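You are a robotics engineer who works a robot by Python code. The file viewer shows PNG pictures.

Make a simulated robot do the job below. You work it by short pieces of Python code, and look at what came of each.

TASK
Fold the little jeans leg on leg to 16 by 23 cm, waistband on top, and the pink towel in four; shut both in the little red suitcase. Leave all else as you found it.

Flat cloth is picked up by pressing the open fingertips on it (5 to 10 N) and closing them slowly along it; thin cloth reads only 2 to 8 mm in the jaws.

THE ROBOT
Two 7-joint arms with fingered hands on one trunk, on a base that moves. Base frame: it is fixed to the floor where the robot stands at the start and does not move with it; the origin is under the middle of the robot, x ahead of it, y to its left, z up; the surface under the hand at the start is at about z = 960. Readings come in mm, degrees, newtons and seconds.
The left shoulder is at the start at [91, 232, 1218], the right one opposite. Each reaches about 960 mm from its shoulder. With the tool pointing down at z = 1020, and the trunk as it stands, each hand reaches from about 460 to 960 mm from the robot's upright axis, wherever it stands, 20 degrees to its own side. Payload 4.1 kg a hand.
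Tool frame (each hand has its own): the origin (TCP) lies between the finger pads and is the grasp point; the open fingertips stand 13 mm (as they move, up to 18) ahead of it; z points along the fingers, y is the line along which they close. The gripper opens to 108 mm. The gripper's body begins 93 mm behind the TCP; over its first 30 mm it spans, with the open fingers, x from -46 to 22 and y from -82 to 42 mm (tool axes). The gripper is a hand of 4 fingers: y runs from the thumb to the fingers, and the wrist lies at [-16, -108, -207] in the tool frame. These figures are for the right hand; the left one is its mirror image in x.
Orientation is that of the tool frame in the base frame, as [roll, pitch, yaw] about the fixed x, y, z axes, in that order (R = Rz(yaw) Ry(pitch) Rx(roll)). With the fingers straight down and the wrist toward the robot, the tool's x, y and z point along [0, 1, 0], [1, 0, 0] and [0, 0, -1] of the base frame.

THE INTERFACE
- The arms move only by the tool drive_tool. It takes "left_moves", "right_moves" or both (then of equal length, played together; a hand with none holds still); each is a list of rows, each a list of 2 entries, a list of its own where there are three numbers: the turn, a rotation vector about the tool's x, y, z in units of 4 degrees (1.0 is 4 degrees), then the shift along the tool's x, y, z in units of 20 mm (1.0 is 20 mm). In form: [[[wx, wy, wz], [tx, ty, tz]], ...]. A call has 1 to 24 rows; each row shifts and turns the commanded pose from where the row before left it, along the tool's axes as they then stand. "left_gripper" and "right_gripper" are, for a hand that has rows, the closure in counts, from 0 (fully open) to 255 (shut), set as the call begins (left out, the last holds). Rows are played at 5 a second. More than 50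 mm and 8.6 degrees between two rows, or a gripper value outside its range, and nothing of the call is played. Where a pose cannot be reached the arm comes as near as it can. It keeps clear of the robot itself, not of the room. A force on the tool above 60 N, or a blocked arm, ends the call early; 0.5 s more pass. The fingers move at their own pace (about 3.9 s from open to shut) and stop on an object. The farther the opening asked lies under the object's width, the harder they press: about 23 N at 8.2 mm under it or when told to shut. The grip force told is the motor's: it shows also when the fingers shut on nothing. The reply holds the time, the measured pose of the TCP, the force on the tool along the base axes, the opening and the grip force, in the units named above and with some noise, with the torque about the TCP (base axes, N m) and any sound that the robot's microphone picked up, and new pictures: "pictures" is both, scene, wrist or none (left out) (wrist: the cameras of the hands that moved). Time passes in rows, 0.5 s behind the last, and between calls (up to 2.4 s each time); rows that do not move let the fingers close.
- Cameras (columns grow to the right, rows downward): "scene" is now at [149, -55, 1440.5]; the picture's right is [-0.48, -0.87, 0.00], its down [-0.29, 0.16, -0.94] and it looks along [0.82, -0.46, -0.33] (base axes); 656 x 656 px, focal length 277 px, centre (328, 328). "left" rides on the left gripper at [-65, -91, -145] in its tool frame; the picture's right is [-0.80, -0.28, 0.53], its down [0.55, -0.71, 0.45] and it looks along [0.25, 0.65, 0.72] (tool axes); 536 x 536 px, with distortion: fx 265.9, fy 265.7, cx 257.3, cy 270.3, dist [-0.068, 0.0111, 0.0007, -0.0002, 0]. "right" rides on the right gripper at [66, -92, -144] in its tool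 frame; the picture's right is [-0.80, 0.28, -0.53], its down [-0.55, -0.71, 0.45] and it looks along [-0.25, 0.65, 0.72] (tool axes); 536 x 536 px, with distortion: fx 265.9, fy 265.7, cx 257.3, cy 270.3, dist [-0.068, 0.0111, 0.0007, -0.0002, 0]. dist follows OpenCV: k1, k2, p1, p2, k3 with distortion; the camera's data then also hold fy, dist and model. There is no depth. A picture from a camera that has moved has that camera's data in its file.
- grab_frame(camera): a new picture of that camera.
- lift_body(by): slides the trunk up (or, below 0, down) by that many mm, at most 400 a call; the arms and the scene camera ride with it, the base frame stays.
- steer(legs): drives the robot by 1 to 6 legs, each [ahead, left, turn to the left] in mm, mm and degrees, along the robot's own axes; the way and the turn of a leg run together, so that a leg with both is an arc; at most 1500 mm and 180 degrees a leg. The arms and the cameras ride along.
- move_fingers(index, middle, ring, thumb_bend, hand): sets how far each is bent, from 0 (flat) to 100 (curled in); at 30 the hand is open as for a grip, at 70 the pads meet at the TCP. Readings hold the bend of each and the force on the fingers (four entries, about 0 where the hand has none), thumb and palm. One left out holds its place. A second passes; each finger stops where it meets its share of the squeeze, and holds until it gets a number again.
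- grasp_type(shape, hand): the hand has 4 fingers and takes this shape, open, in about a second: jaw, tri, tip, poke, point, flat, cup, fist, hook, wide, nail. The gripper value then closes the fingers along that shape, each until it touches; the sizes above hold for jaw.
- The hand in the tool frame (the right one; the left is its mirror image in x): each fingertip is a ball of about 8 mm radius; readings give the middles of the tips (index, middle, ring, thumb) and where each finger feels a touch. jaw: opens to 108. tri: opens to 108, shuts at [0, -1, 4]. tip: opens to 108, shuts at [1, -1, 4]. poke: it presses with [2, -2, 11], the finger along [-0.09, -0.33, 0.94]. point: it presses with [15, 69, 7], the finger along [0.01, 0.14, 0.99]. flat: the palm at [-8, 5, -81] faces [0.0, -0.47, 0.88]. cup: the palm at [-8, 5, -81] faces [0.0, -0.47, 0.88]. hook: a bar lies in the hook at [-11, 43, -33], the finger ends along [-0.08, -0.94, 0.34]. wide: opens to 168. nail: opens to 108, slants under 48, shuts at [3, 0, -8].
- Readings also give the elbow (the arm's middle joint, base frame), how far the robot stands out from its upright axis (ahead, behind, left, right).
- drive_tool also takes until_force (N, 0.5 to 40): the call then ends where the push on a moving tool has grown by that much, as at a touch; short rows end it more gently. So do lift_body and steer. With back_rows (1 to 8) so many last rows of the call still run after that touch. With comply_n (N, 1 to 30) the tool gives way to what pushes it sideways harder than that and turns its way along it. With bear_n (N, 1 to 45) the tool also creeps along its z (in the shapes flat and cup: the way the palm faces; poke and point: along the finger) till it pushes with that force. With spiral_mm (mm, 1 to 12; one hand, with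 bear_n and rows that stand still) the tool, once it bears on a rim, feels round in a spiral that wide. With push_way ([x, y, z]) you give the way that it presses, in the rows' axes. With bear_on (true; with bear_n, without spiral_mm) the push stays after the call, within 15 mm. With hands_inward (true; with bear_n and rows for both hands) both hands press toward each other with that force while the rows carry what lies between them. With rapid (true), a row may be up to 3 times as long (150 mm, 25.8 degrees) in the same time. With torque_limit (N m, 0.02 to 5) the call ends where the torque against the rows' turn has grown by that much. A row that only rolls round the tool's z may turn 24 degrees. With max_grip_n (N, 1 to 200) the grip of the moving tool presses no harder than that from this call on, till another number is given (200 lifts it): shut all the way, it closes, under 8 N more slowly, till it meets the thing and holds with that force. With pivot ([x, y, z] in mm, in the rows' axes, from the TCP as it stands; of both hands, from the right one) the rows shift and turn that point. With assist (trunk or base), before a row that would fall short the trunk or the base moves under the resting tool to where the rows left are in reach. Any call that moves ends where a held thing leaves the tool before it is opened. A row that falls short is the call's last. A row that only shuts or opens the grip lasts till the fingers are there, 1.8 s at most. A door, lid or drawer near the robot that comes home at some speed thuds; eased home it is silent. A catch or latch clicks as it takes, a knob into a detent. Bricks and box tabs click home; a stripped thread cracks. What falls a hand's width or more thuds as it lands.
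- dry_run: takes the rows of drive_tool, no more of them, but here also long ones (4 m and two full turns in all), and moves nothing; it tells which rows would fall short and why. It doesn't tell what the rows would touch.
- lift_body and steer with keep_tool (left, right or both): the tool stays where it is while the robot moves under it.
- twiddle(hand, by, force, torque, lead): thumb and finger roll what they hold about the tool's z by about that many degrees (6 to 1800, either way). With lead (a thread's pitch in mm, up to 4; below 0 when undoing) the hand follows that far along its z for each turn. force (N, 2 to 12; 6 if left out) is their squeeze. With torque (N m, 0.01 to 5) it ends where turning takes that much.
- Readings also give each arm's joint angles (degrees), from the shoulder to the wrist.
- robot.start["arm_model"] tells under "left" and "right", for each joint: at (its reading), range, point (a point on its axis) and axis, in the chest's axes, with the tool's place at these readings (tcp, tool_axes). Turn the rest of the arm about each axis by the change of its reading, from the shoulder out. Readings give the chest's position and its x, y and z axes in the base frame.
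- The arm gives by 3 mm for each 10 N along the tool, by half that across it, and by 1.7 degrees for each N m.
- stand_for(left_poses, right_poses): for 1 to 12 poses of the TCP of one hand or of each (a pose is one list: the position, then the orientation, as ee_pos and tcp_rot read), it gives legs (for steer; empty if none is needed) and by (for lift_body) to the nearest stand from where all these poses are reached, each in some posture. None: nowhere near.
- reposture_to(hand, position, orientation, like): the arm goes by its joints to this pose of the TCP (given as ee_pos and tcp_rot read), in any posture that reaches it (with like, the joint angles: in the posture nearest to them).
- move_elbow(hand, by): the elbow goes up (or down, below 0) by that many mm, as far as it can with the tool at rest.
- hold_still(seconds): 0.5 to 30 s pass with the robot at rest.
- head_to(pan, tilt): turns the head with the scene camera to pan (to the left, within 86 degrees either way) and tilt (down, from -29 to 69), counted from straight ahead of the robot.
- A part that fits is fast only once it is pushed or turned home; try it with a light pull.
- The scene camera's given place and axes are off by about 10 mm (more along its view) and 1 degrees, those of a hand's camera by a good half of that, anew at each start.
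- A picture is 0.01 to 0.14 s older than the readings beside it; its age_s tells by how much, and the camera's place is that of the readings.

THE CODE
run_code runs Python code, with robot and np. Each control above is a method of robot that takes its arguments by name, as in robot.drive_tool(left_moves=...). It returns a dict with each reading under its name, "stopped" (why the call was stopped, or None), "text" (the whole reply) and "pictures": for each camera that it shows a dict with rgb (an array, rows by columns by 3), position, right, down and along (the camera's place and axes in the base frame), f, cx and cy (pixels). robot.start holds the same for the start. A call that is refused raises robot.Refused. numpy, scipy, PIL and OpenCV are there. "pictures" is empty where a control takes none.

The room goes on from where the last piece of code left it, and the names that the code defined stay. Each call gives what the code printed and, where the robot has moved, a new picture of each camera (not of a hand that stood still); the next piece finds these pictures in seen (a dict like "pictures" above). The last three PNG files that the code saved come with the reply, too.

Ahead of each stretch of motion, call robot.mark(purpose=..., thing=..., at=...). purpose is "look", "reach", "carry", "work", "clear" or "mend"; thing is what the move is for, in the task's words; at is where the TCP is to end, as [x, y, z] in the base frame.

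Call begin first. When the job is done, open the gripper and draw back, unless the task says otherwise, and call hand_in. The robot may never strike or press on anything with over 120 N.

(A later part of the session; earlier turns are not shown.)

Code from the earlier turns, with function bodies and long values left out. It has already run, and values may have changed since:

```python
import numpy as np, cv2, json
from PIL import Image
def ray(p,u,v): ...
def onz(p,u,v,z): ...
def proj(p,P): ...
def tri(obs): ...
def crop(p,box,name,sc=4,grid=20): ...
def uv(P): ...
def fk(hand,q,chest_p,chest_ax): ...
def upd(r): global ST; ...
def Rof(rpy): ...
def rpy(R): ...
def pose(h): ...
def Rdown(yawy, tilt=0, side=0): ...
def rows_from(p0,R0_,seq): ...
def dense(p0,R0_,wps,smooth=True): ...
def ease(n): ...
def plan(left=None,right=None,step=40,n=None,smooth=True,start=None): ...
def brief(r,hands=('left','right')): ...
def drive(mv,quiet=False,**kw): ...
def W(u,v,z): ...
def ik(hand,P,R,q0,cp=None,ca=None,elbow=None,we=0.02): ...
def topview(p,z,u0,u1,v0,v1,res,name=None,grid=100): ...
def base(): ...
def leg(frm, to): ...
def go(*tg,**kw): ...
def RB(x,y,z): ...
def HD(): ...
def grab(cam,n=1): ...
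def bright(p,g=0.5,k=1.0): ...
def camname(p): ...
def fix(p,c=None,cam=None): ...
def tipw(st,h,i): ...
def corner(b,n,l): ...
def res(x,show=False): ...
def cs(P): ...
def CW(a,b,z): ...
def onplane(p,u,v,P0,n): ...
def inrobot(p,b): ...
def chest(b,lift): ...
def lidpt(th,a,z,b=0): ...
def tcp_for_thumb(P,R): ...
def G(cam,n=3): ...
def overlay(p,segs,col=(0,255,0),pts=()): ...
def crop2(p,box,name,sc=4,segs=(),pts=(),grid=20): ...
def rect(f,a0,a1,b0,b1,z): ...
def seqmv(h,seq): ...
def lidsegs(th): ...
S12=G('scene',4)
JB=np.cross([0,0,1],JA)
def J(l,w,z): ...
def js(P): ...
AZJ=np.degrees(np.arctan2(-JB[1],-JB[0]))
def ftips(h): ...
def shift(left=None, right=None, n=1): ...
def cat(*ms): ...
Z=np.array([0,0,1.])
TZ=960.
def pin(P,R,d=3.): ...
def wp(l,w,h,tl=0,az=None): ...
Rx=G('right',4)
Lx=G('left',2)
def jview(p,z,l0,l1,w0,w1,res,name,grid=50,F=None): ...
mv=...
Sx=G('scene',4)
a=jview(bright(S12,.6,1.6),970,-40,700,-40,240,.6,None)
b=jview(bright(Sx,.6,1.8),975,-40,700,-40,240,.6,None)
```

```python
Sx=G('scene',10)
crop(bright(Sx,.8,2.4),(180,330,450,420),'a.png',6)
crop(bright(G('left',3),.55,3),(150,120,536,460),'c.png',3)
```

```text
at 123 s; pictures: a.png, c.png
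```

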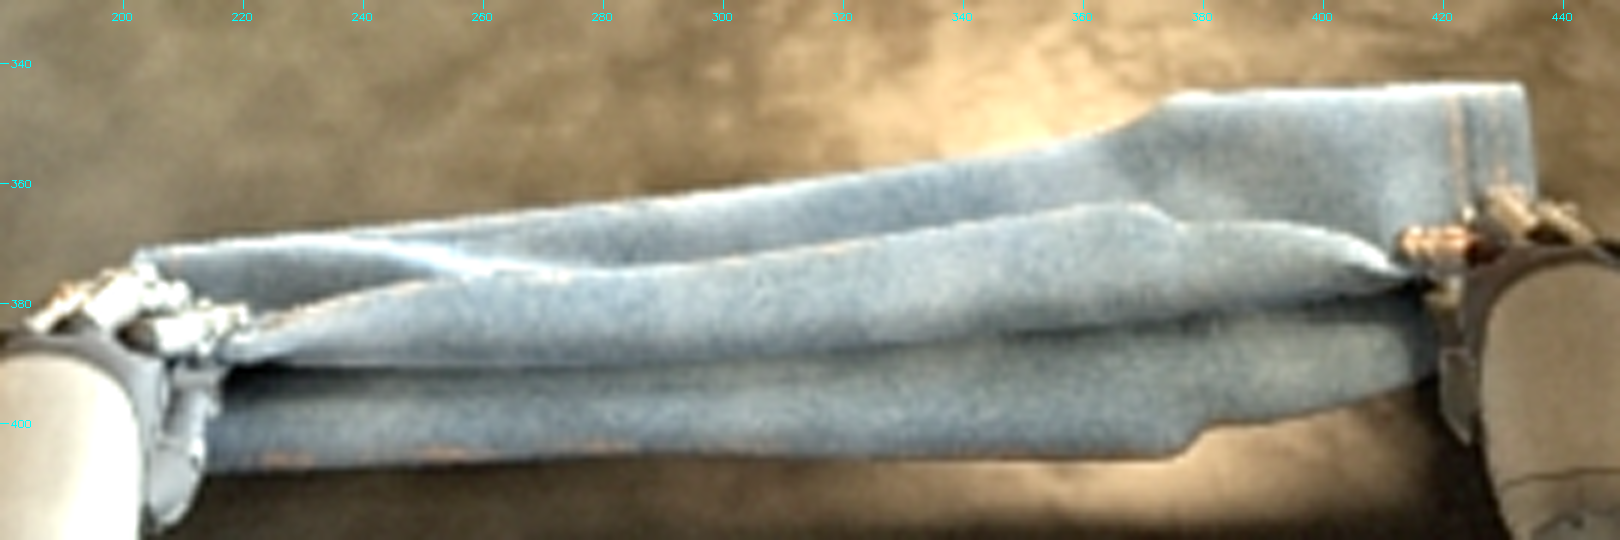

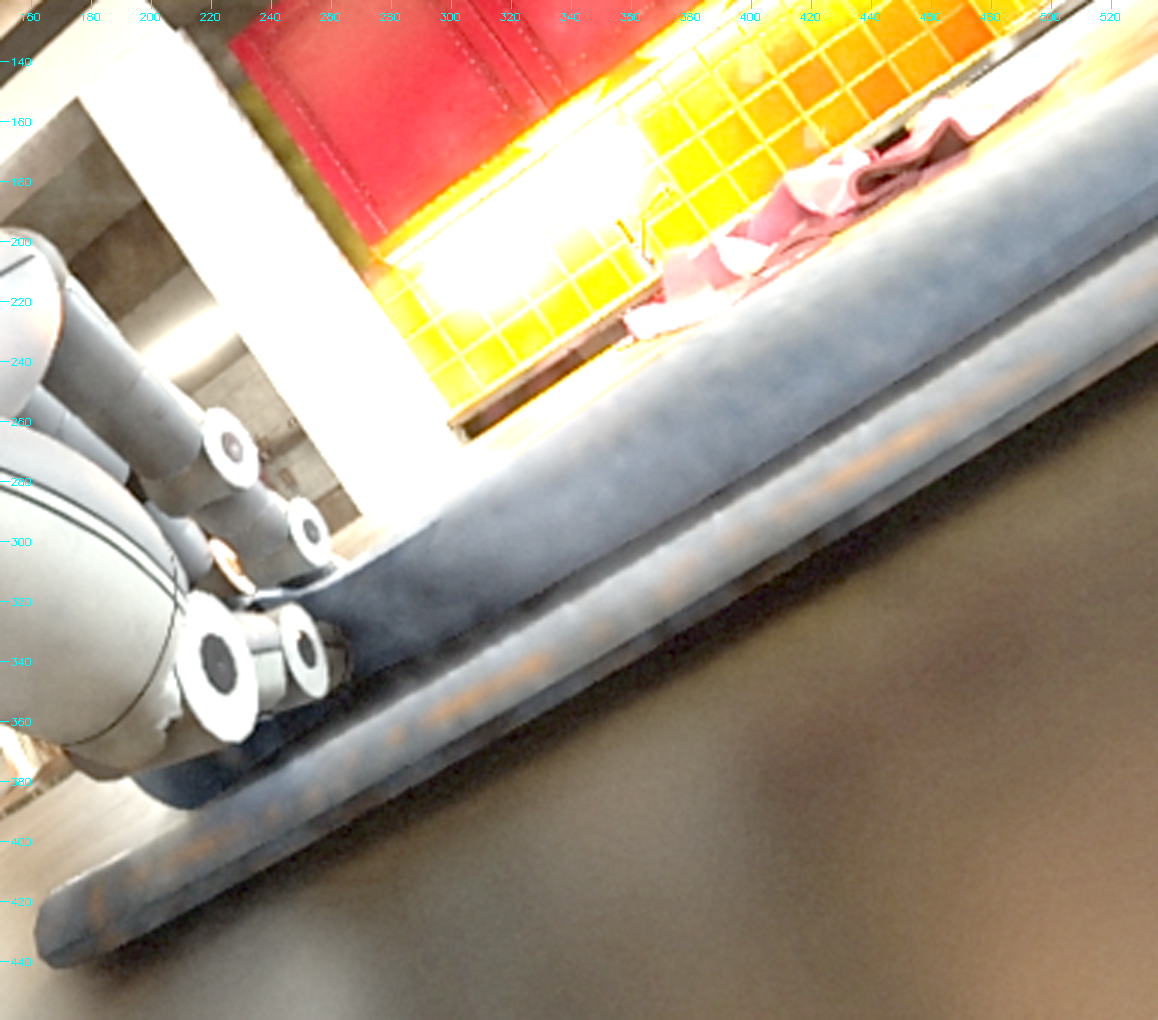

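```python
robot.mark(purpose="clear",thing="the little jeans",at=list(J(63,200,1030)))
r=drive(cat(shift(Z*8,Z*8,4),shift(JB*45+Z*3,JB*45+Z*3,4),shift(JB*40+Z*30,JB*45+Z*30,3)),left_gripper=180,right_gripper=180,pictures='both')
Sx=G('scene',6)
a=jview(bright(S12,.6,1.6),970,-40,700,-40,240,.6,None);b=jview(bright(Sx,.7,2),975,-40,700,-40,240,.6,None)
Image.fromarray(np.vstack([a,b])).save('a.png')
```

```text
t 126.2 stopped: None base [1167.7, -1502.2, 157.4] out [440.0, 290.0, 660.0, 470.0]
  left uv [ 1216.6 -1276.2  1029.3] rot [130.0, -0.1, -113.0] F [-0.7, -2.3, 0.0] w 32.1 gf 0.0 ff [0.1, 0.0, 0.0, 0.1, 0.0, 0.0] q [10.2, 70.6, -87.3, 120.5, -77.2, -81.6, 129.0] elb [ 1480. -1577.  1261.]
  right uv [1215.5 -746.6 1031. ] rot [130.1, 0.3, -112.9] F [0.1, 0.6, -0.5] w 32.1 gf 0.1 ff [0.0, 0.0, 0.1, 0.1, 0.1, 0.1] q [-30.9, 28.6, -24.8, 119.6, -92.8, -26.5, 107.7] elb [1744. -599. 1111.]
  >> left joints allow a turn about the tool's z of: [100.0, -160.0]
  >> right joints allow a turn about the tool's z of: [60.0, -160.0]
at 126 s; pictures: scene, right, left, a.png
```

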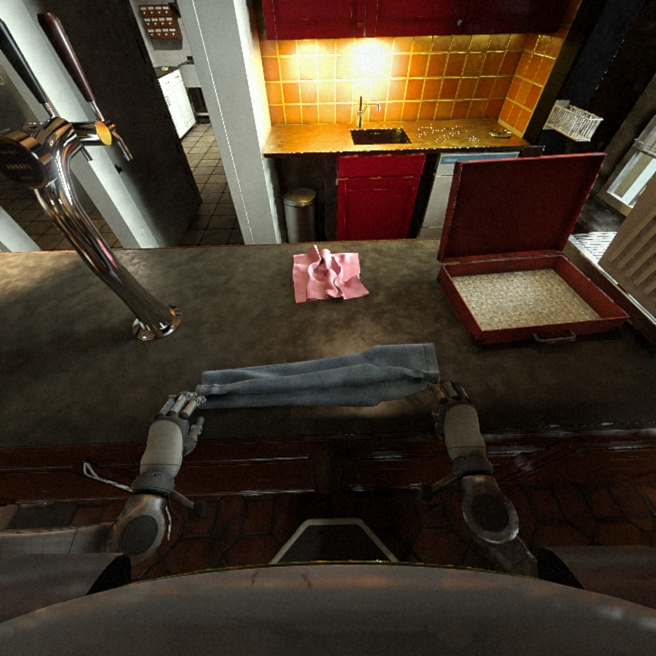

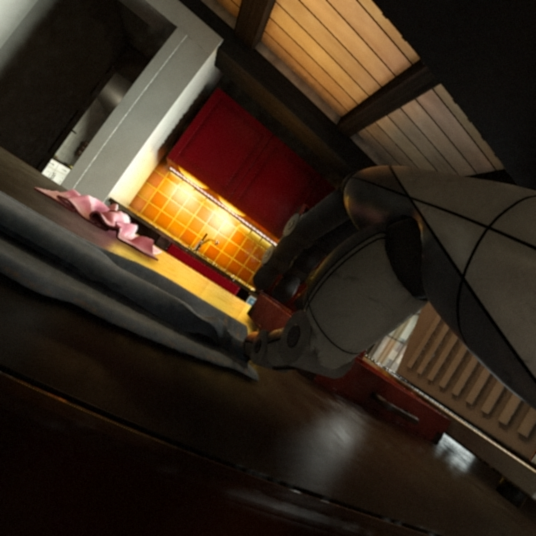

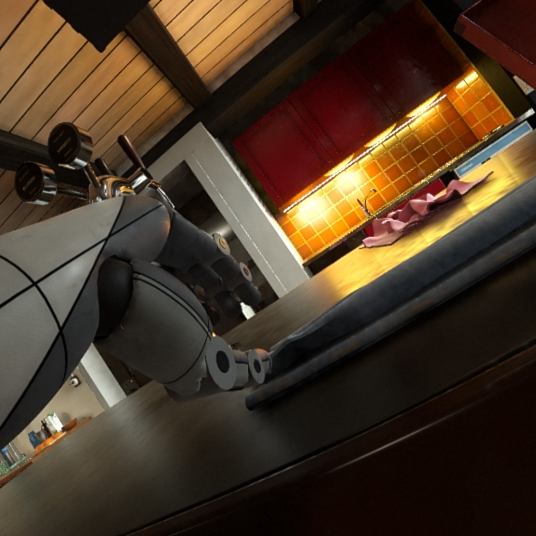

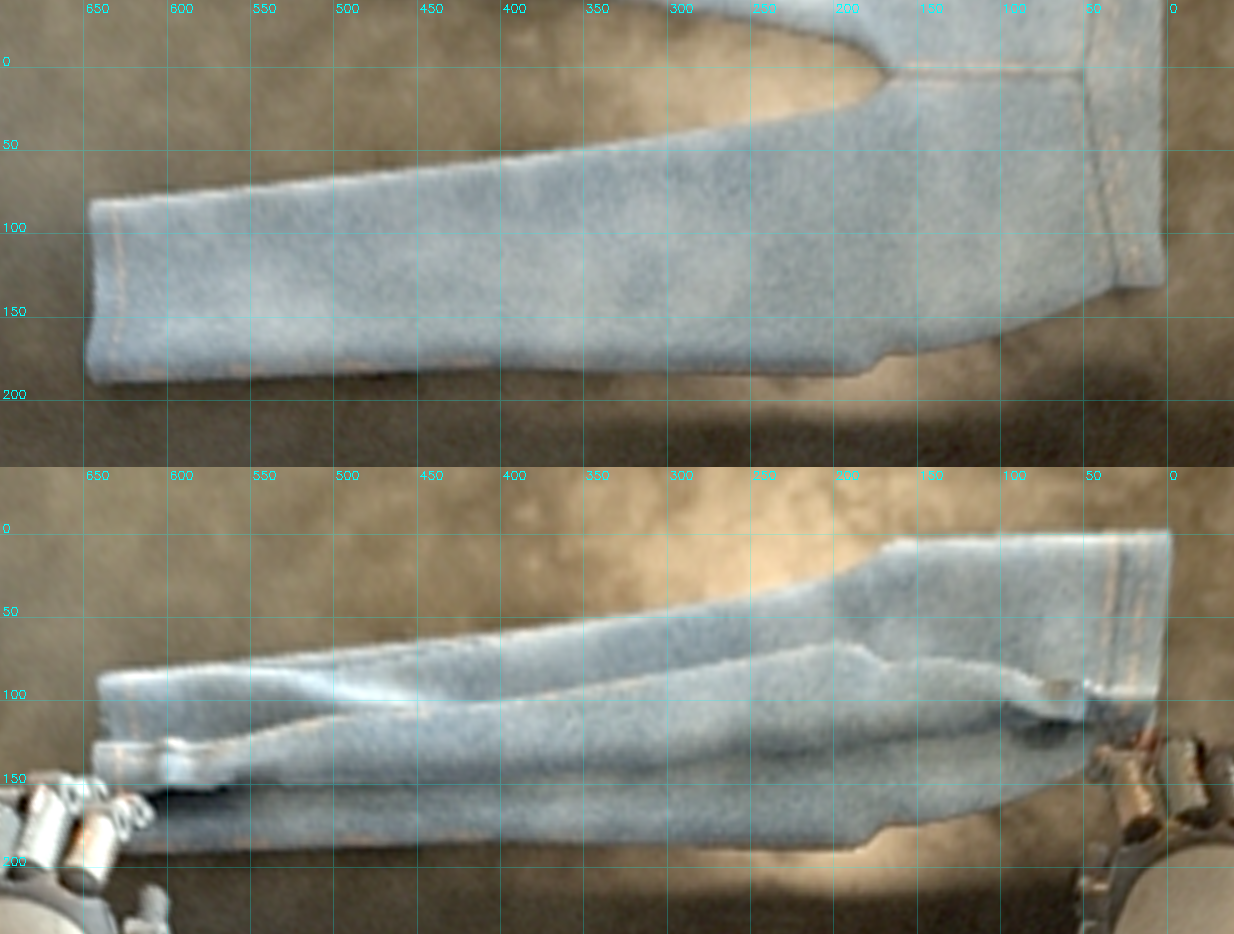

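```python
Rx=G('right',8);Lx=G('left',4)
crop(bright(Rx,.55,3.5),(0,160,300,400),'b.png',5)
crop(bright(Lx,.55,3),(220,150,536,430),'c.png',4)
crop(bright(Sx,.8,2.4),(180,330,450,420),'a.png',6)
print(js(Rx['position']),js(Lx['position']))
```

```text
[ 128.06  354.31 1043.63] [ 522.59  375.75 1048.71]
at 126 s; pictures: b.png, c.png, a.png
```

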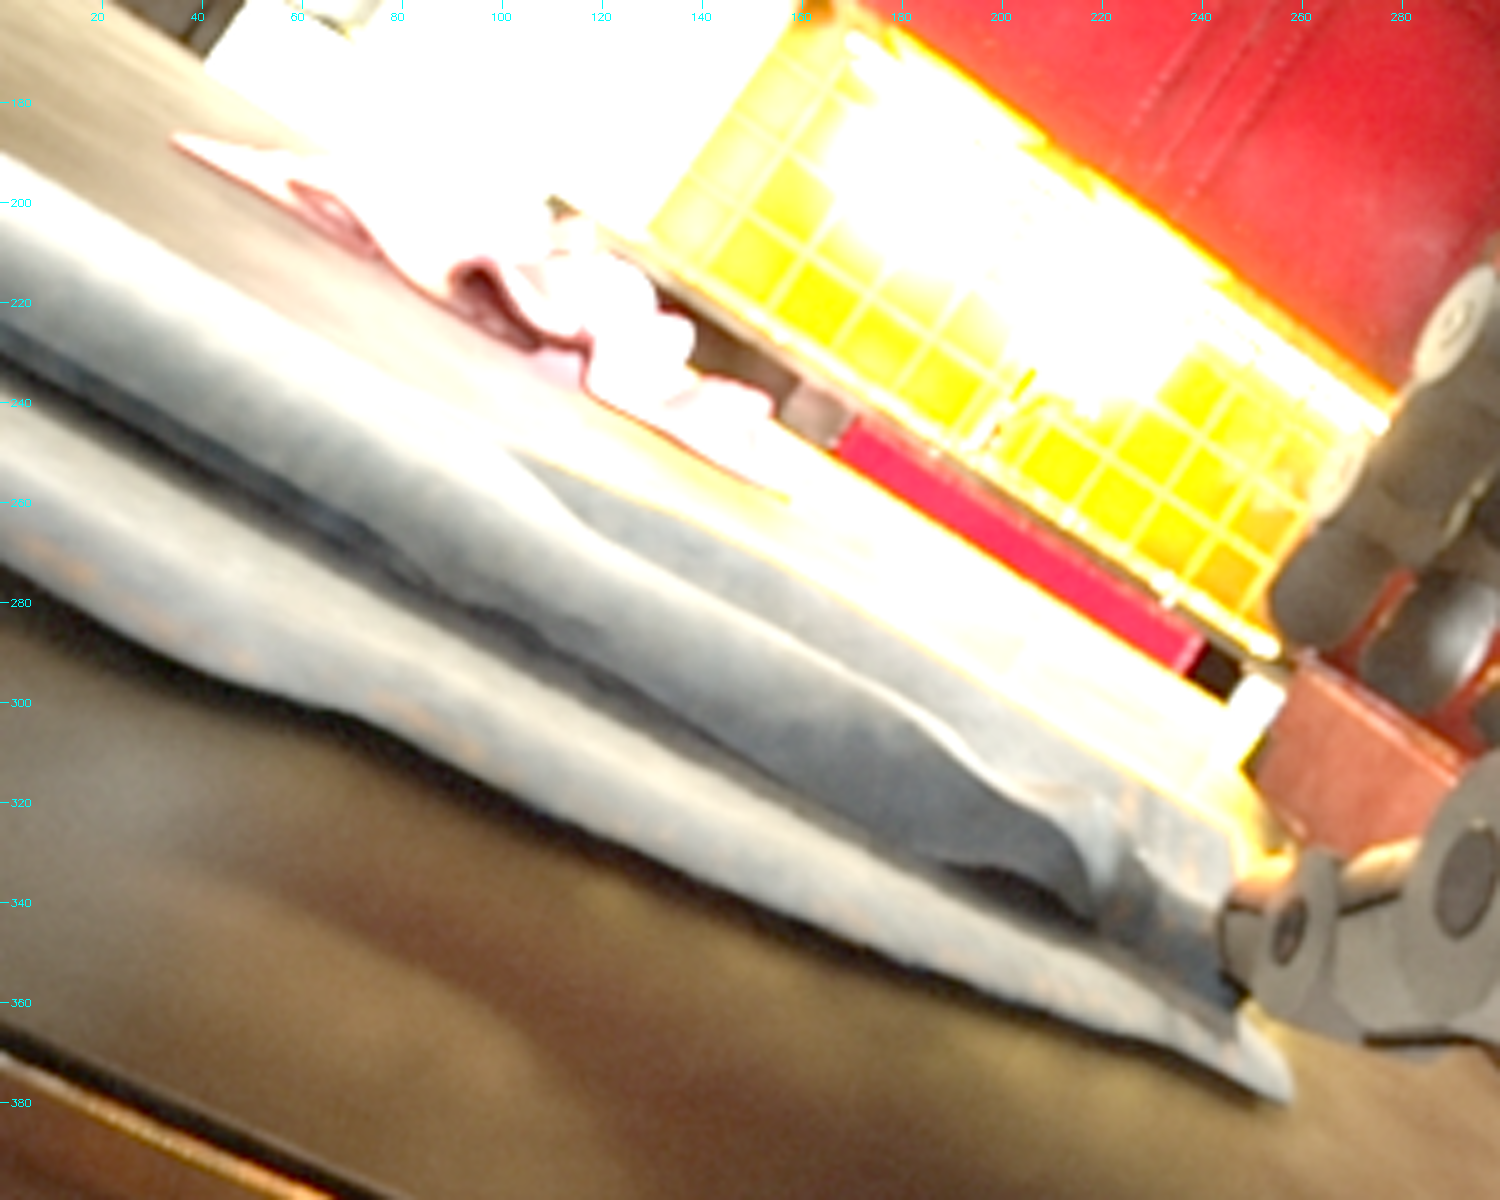

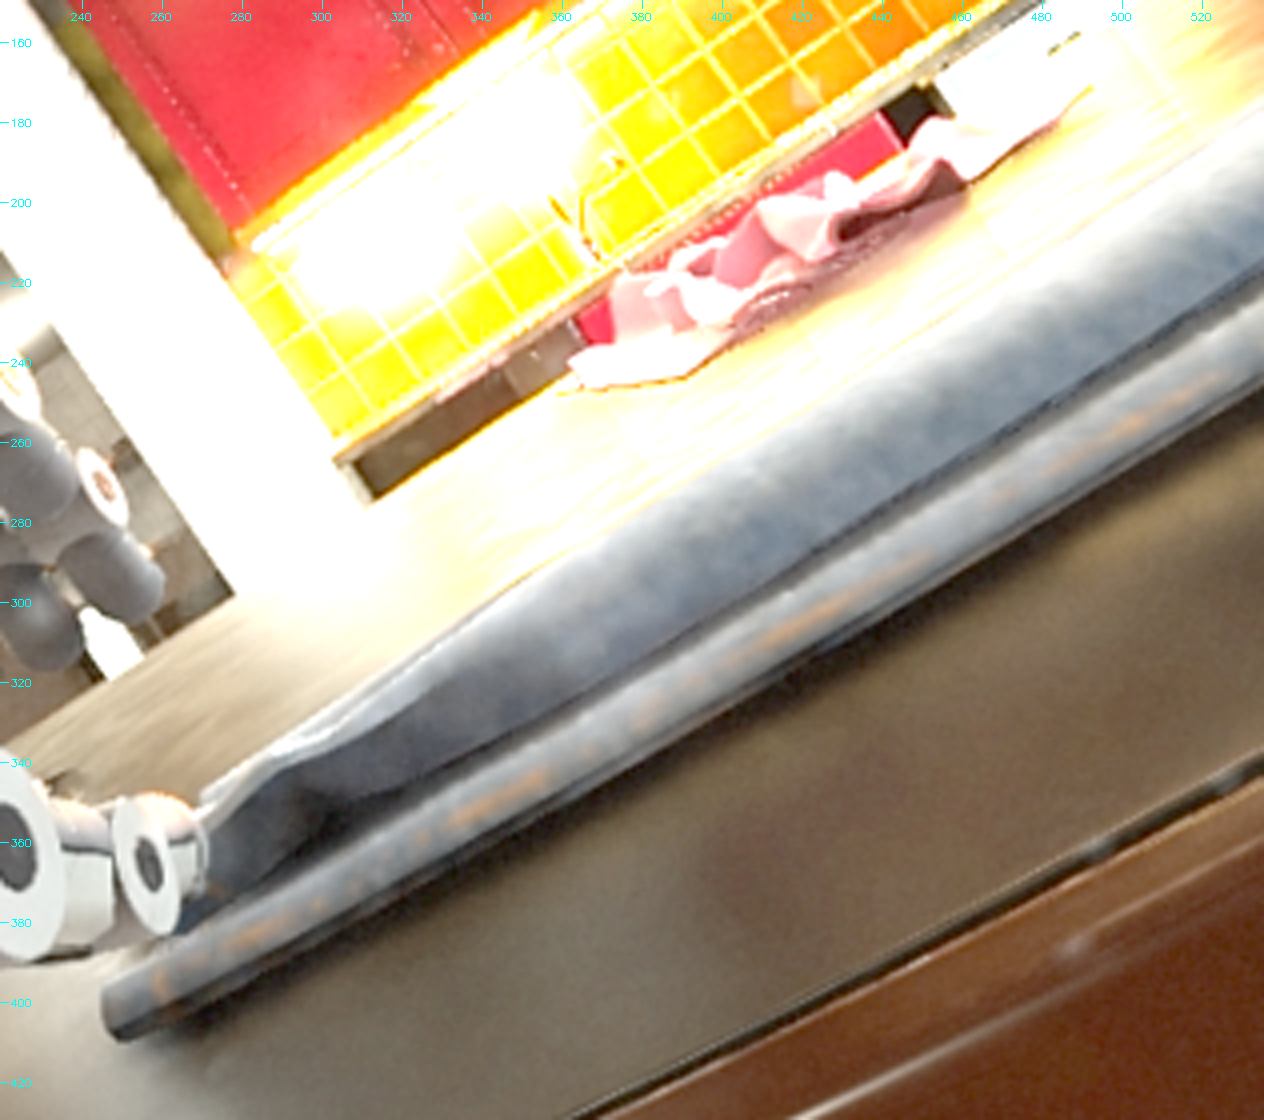

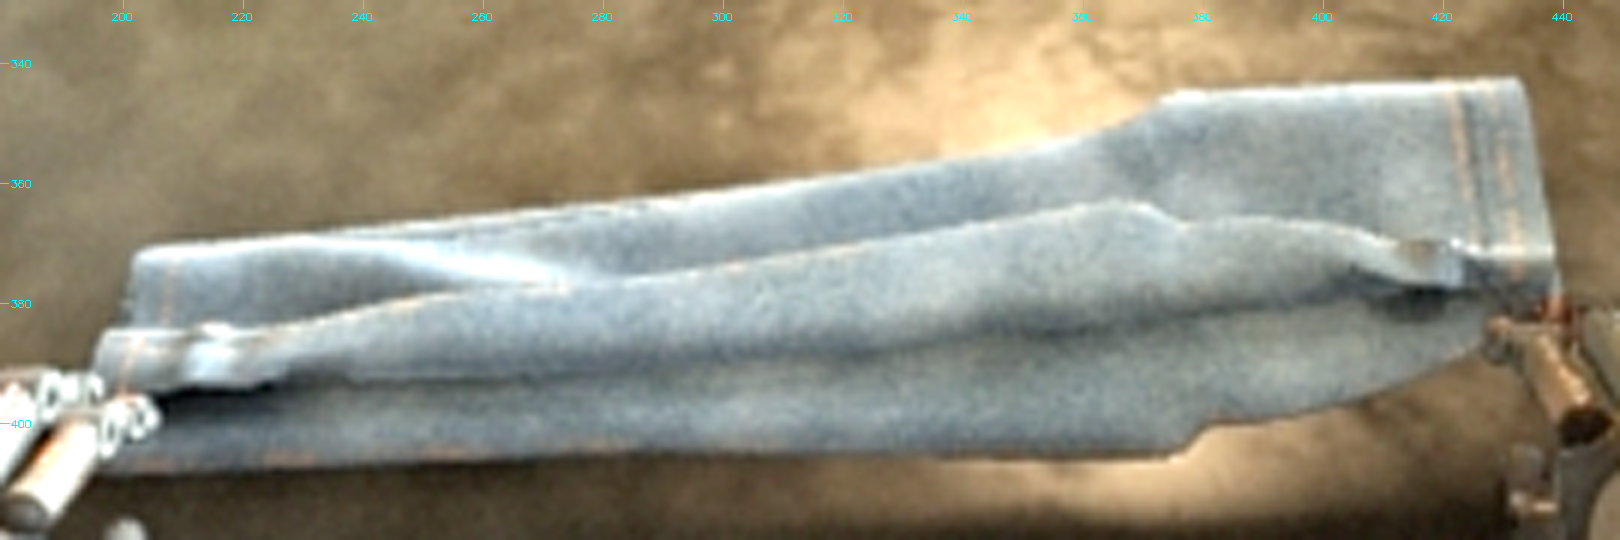

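```python
X,e=tri([(Sx,376,366),(Rx,120,267)]);print('notch',js(X),e)
X,e=tri([(Sx,374,344.5),(Rx,135,259.5)]);print('crotch fold',js(X),e)
X,e=tri([(Sx,417,371),(Rx,214,318)]);print('pinch r',js(X),e)
X,e=tri([(Sx,215,383.5),(Lx,287,338)]);print('pinch l',js(X),e)
# silhouettes: where the low rays cut the scene camera's sheet of rays through the flap's edge
edge=[(228,384),(240,380),(255,376.5),(275,376.5),(300,373.5),(330,369),(355,364),(367,362.5),(385,365),(400,366.5)]
def cut(p,q,edge):
    o,d=ray(p,*q);best=None
    for t in np.arange(100,700,1.):
        P=o+d*t;px=proj(Sx,P)[0]
        if edge[0][0]<px[0]<edge[-1][0]:
            e=abs(px[1]-np.interp(px[0],*np.array(edge).T))
            if best is None or e<best[0]:best=(e,P)
    return js(best[1]).round()
print([cut(Lx,q,edge) for q in[(320,316),(360,289),(420,251),(480,213),(530,180)]])
print([cut(Rx,q,edge) for q in[(0,190),(50,221),(100,249),(150,283),(185,299)]])
```

```text
notch [170.62  78.64 981.05] [np.float64(0.6827832597301705), np.float64(0.6827832597300104)]
crotch fold [170.06   8.91 983.17] [np.float64(0.954563261315079), np.float64(0.9545632613154417)]
pinch r [ 68.88 101.86 990.88] [np.float64(0.5402763887671242), np.float64(0.540276388766817)]
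pinch l [595.76 129.37 986.9 ] [np.float64(3.853927957666315), np.float64(3.8539279576668264)]
[array([565., 102., 983.]), array([517., 119., 989.]), array([454., 111., 988.]), array([391., 105., 987.]), array([337.,  96., 986.])]
[array([287.,  87., 986.]), array([244.,  77., 983.]), array([196.,  69., 984.]), array([138.,  79., 983.]), array([ 94.,  10., 973.])]
at 126 s; pictures: none, as the robot has not moved
```

```python
Rs=Rdown(AZJ,-7)
def tipat(l,w,h,R,off=(0,10,12.5)): return (J(l,w,TZ+h)-R@np.array(off,float),R)
robot.mark(purpose="mend",thing="smooth out the turned edge of the little jeans",at=list(tipat(192,36,1,Rs)[0]))
mv=plan(left=[tipat(520,140,75,Rdown(AZJ,20)),tipat(445,76,50,Rs),tipat(440,73,12,Rs)],right=[tipat(130,110,75,Rdown(AZJ,20)),tipat(190,38,50,Rs),tipat(192,34,12,Rs)],step=32)
print(len(mv['left_moves']),robot.dry_run(**mv)['text'].split('\n')[0])
r=drive(mv,left_gripper=243,right_gripper=243,pictures='both')
for h,n in(('left','a.png'),('right','b.png')):
    p=G(h);crop(bright(p,.6,2.2),(100,180,450,500),n,3)
    print(h,[js(t).round() for t in ftips(h)])
```

```text
14 every row is in reach
t 129.9 stopped: None base [1167.7, -1502.2, 157.4] out [620.0, 290.0, 550.0, 360.0]
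  left uv [ 1089.1 -1119.8   986.4] rot [-173.1, -0.2, -112.9] F [-1.0, 0.3, 2.0] w 6.2 gf 0.0 ff [0.1, 0.0, 0.0, 0.0, 0.0, 0.0] q [45.5, 50.0, -79.8, 124.0, 21.5, -78.9, 90.6] elb [ 1272. -1461.  1251.]
  right uv [1061.3 -870.3  986. ] rot [-172.9, -0.1, -112.7] F [-0.3, 0.3, 1.6] w 5.9 gf 0.0 ff [0.0, 0.1, 0.0, 0.0, 0.1, 0.1] q [18.7, 12.0, -35.0, 110.6, 1.1, -94.9, 42.0] elb [1407. -693. 1063.]
  >> left joints allow a turn about the tool's z of: [70.0, -80.0]
  >> right joints allow a turn about the tool's z of: [50.0, -240.0]
left [array([433.,  72., 981.]), array([451.,  71., 981.]), array([469.,  72., 985.]), array([440.,  92., 985.])]
right [array([202.,  33., 981.]), array([183.,  34., 981.]), array([166.,  32., 984.]), array([194.,  54., 985.])]
at 130 s; pictures: scene, right, left, a.png, b.png
```

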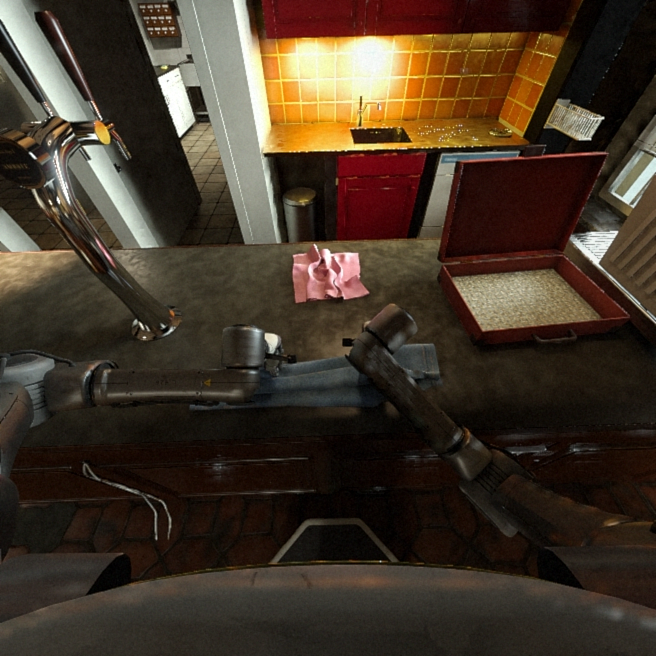

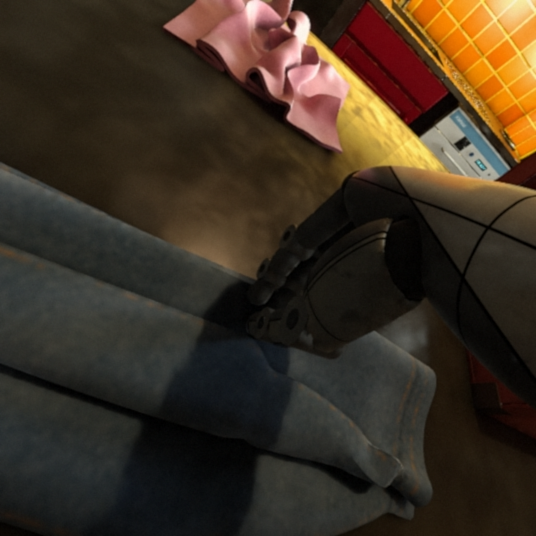

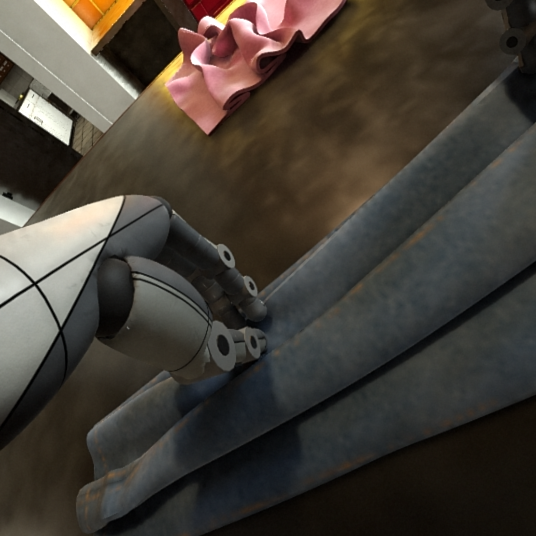

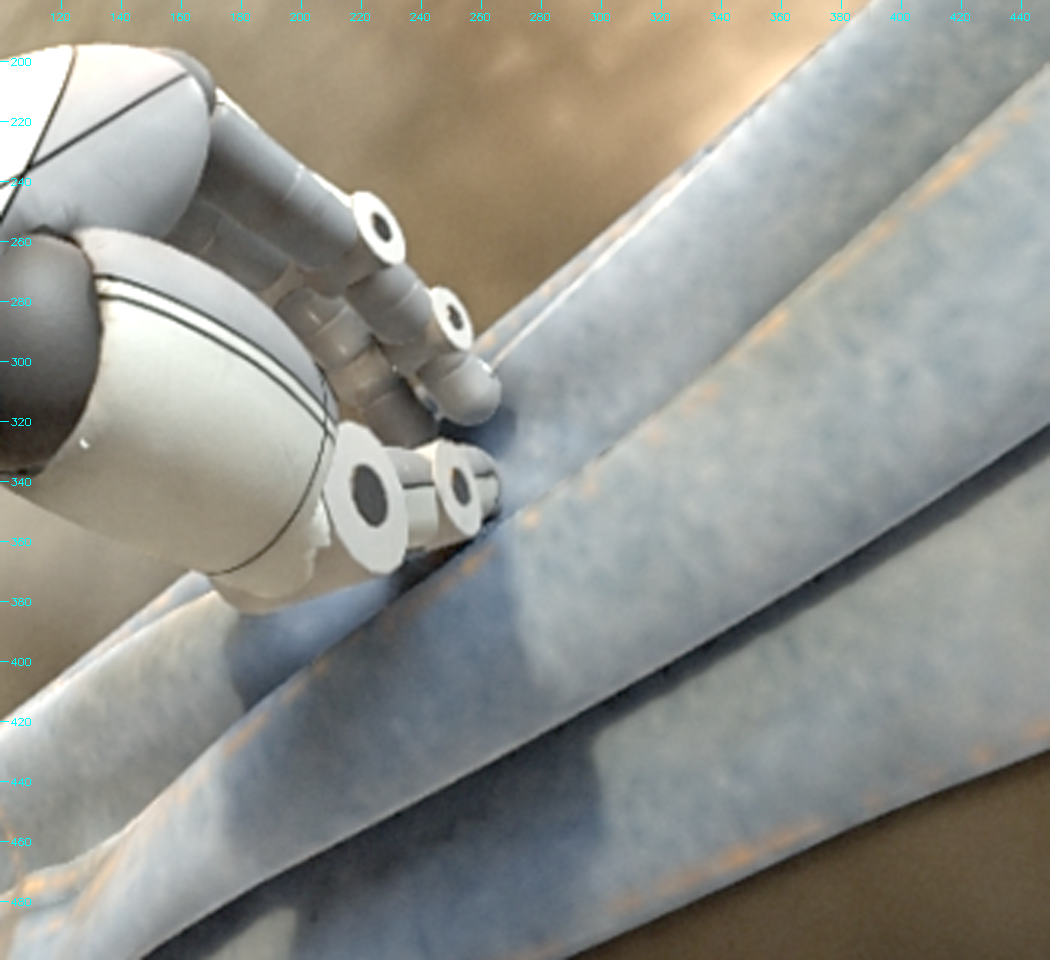

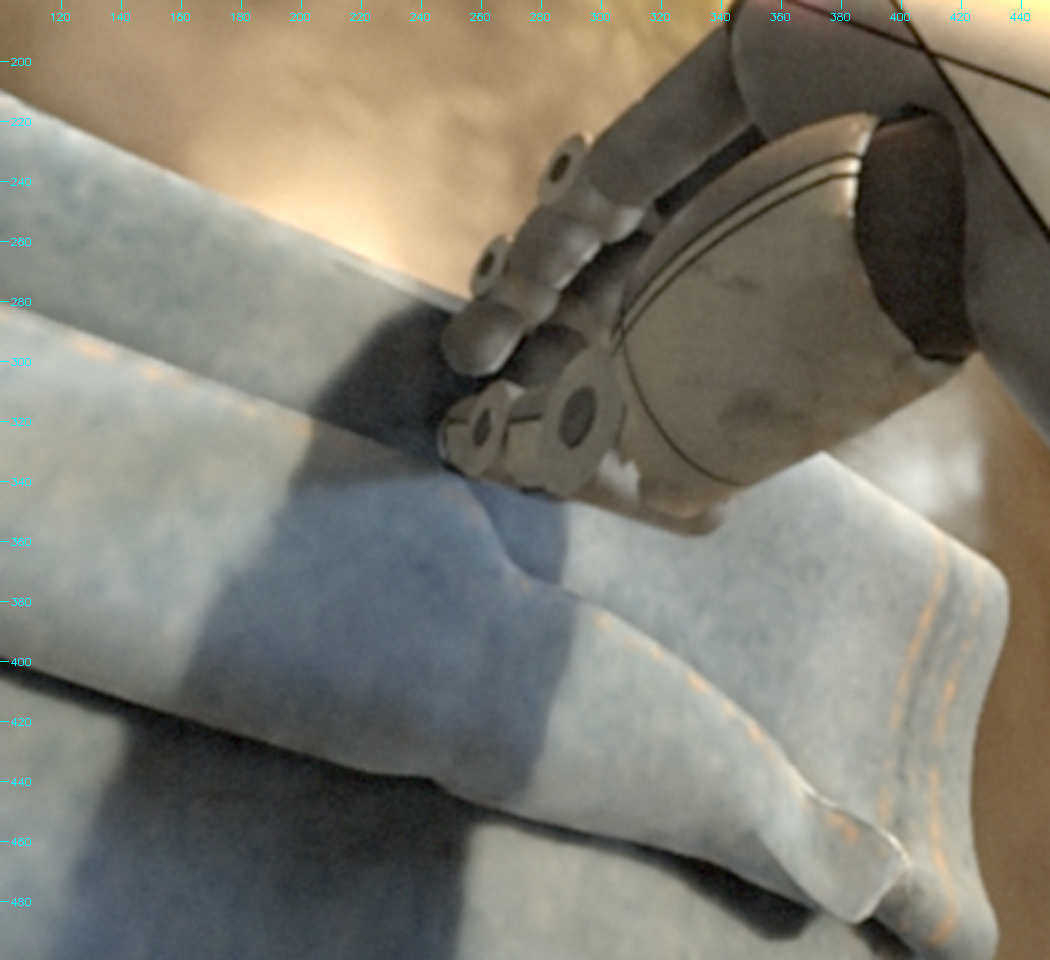

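```python
r=drive(shift(JB*4-Z*10,-Z*10,2),quiet=True)
r=drive(shift(Z*0,Z*0,4),bear_n=5)
op=[[[0,0,0],[0,-2.72/20,0]]]*19
r=drive({'left_moves':op,'right_moves':op},bear_n=5,left_gripper=0,right_gripper=0,pictures='both')
for h,n in(('left','a.png'),('right','b.png')):
    p=G(h);crop(bright(p,.6,2.2),(0,100,536,536),n,2)
    print(h,[js(t).round() for t in ftips(h)])
```

```text
t 132.1 stopped: None base [1167.7, -1502.3, 157.4] out [620.0, 290.0, 550.0, 360.0]
  left uv [ 1092.4 -1120.2   978. ] rot [-173.2, -0.1, -112.9] F [-0.4, -0.1, 5.6] w 5.4 gf 0.0 ff [0.0, 0.1, 0.0, 0.0, 0.0, 0.0] q [44.5, 49.7, -80.2, 123.3, 20.1, -78.4, 90.7] elb [ 1275. -1461.  1245.]
  right uv [1060.8 -870.2  977.4] rot [-173.1, -0.1, -112.7] F [0.9, 0.8, 5.3] w 5.9 gf 0.1 ff [0.0, 0.1, 0.0, 0.0, 0.0, 0.0] q [18.2, 12.1, -35.2, 109.5, 0.8, -93.2, 42.1] elb [1411. -692. 1062.]
  >> left joints allow a turn about the tool's z of: [70.0, -80.0]
  >> right joints allow a turn about the tool's z of: [60.0, -240.0]
t 136.4 stopped: None base [1167.7, -1502.2, 157.4] out [600.0, 290.0, 560.0, 370.0]
  left uv [ 1143.6 -1121.8   983.1] rot [-173.4, -0.2, -113.0] F [-1.7, 1.4, 3.8] w 103.7 gf 0.1 ff [0.1, 0.1, 0.0, 0.0, 0.0, 0.0] q [40.6, 50.7, -81.5, 131.0, 15.0, -84.0, 93.4] elb [ 1296. -1472.  1232.]
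  right uv [1111.5 -871.9  983.4] rot [-173.4, -0.1, -112.6] F [-1.8, 1.0, 3.2] w 104.0 gf 0.0 ff [0.0, 0.0, 0.1, 0.1, 0.0, 0.1] q [12.5, 12.4, -37.8, 118.0, -3.1, -96.8, 42.5] elb [1449. -689. 1050.]
  >> left joints allow a turn about the tool's z of: [80.0, -70.0]
  >> right joints allow a turn about the tool's z of: [50.0, -260.0]
left [array([433.,  74., 973.]), array([449.,  76., 972.]), array([469.,  74., 976.]), array([448., 195., 989.])]
right [array([201.,  32., 973.]), array([182.,  34., 973.]), array([165.,  32., 977.]), array([186., 154., 988.])]
at 136 s; pictures: scene, right, left, a.png, b.png
```

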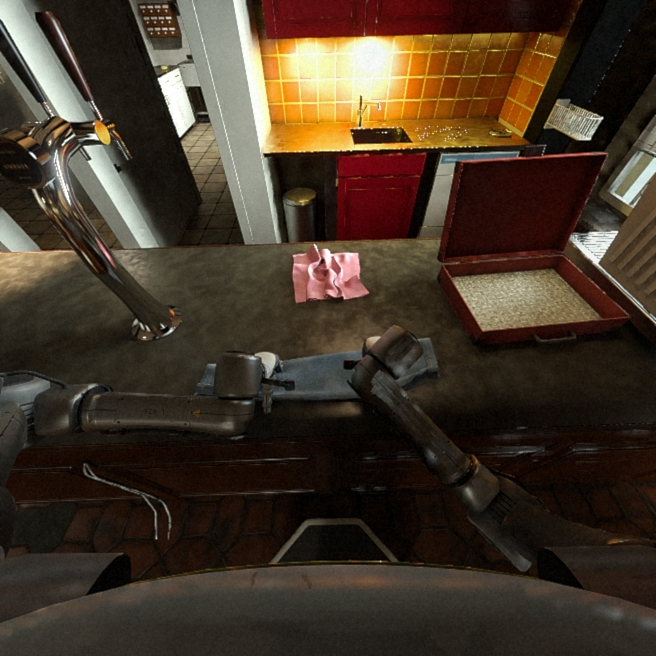

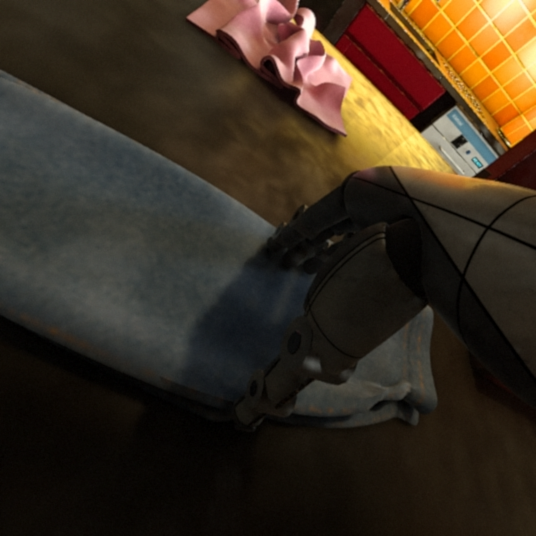

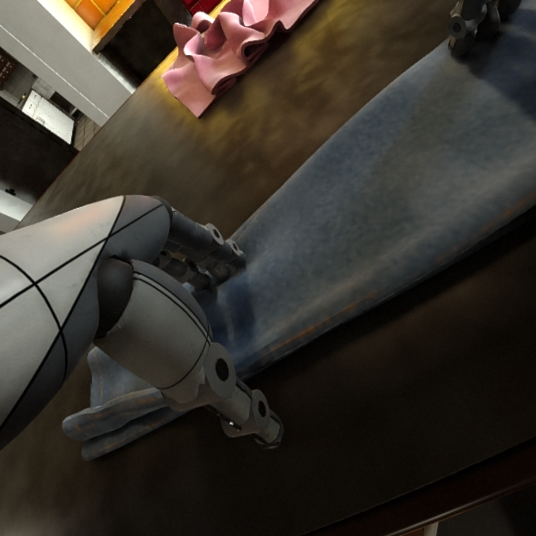

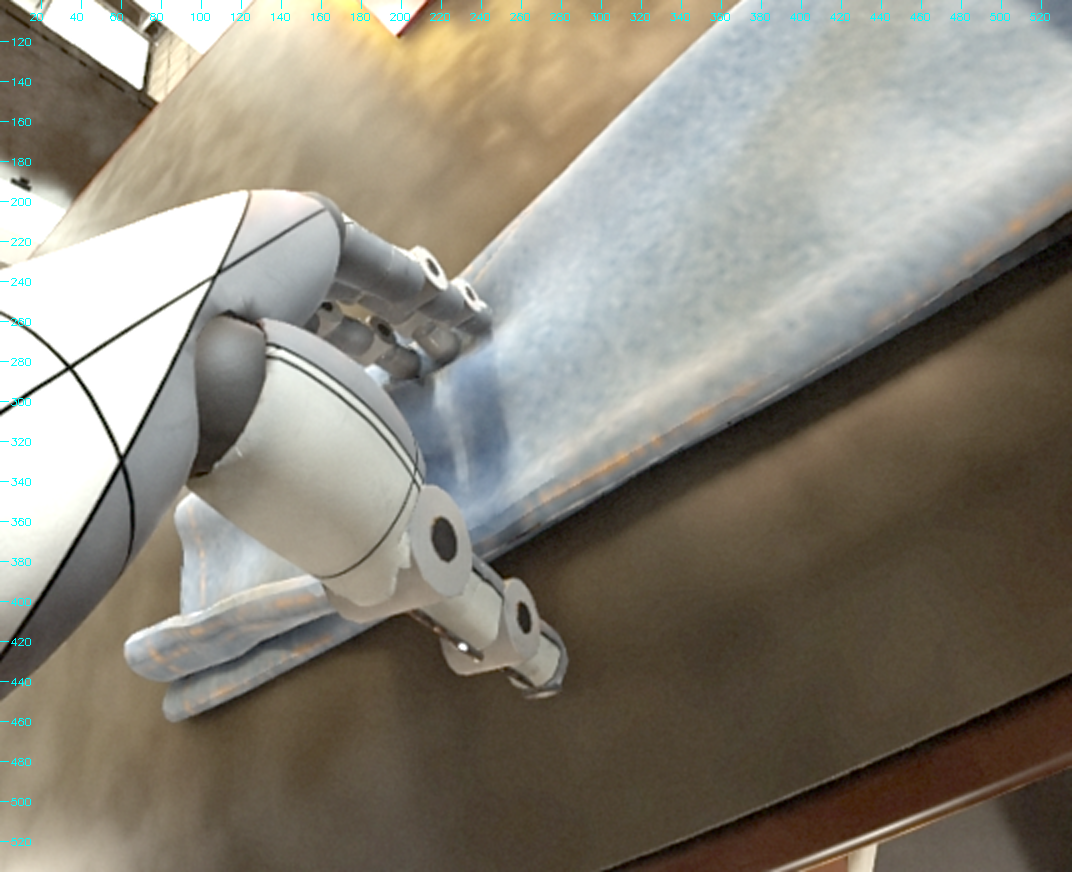

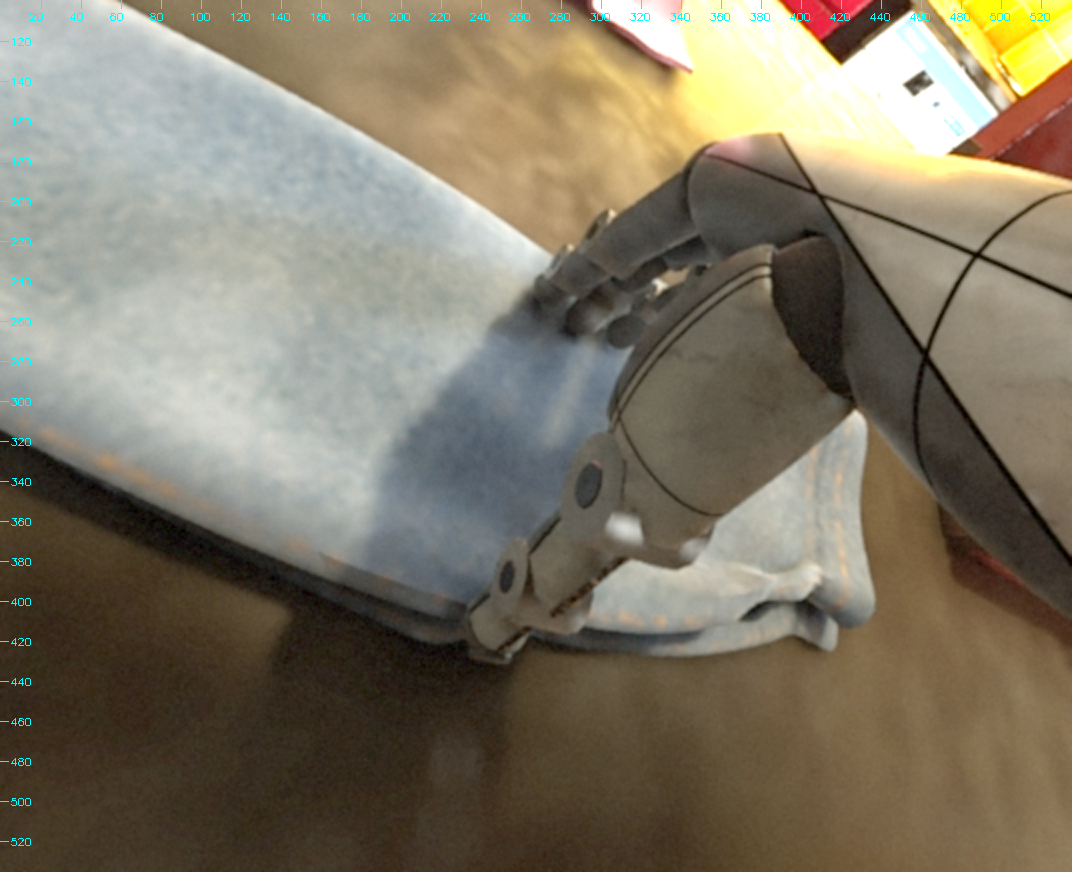

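```python
def ang(d): return np.degrees(np.arctan2(d[1],d[0]))
AZL=AZJ-90;AZR=AZJ+90
pl,Rl=pose('left');pr,Rr=pose('right')
robot.mark(purpose="reach",thing="the hems of the little jeans",at=list(J(640,115,1030)))
mv=plan(left=[(pl+Z*45,Rdown(AZJ-5,-5)),(J(650,118,1045),Rdown(AZL,0))],right=[(pr+Z*45,Rdown(AZJ+5,-5)),(J(-10,55,1060),Rdown(AZR,0))],step=40)
print(len(mv['left_moves']),robot.dry_run(**mv)['text'].split('\n')[0:2])
r=drive(mv,left_gripper=120,right_gripper=120,pictures='both')
Sx=G('scene',8);Lx=G('left');Rx=G('right',4)
a=jview(bright(Sx,.7,2),972,-40,700,-60,220,.6,None);b=jview(bright(Lx,.7,2),972,-40,700,-60,220,.6,None);c=jview(bright(Rx,.7,2.5),972,-40,700,-60,220,.6,None)
Image.fromarray(np.vstack([a,b,c])).save('a.png')
```

```text
16 ['every row is in reach', 'left fingertips at the last pose, as now bent (base frame): [[610.0, -1585.0, 1040.0], [594.0, -1579.0, 1039.0], [577.0, -1571.0, 1043.0], [549.0, -1693.0, 1041.0]]']
t 140.1 stopped: None base [1167.7, -1502.2, 157.4] out [620.0, 290.0, 660.0, 590.0]
  left uv [ 1118.9 -1329.7  1042.5] rot [179.7, 0.4, 157.2] F [1.4, 0.9, 0.2] w 57.0 gf 0.1 ff [0.1, 0.0, 0.1, 0.0, 0.0, 0.0] q [66.3, 83.9, -91.4, 111.5, 128.3, -41.6, -76.0] elb [ 1345. -1565.  1457.]
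  right uv [1082.3 -667.5 1058.7] rot [179.7, -0.4, -23.0] F [0.7, -1.3, -0.7] w 58.3 gf 0.1 ff [0.0, 0.0, 0.0, 0.0, 0.1, 0.0] q [23.2, 48.1, -12.9, 106.6, 87.9, -90.9, -53.3] elb [1400. -478. 1192.]
  >> left joints allow a turn about the tool's z of: [160.0, -20.0]
  >> right joints allow a turn about the tool's z of: [170.0, -150.0]
at 140 s; pictures: scene, right, left, a.png
```

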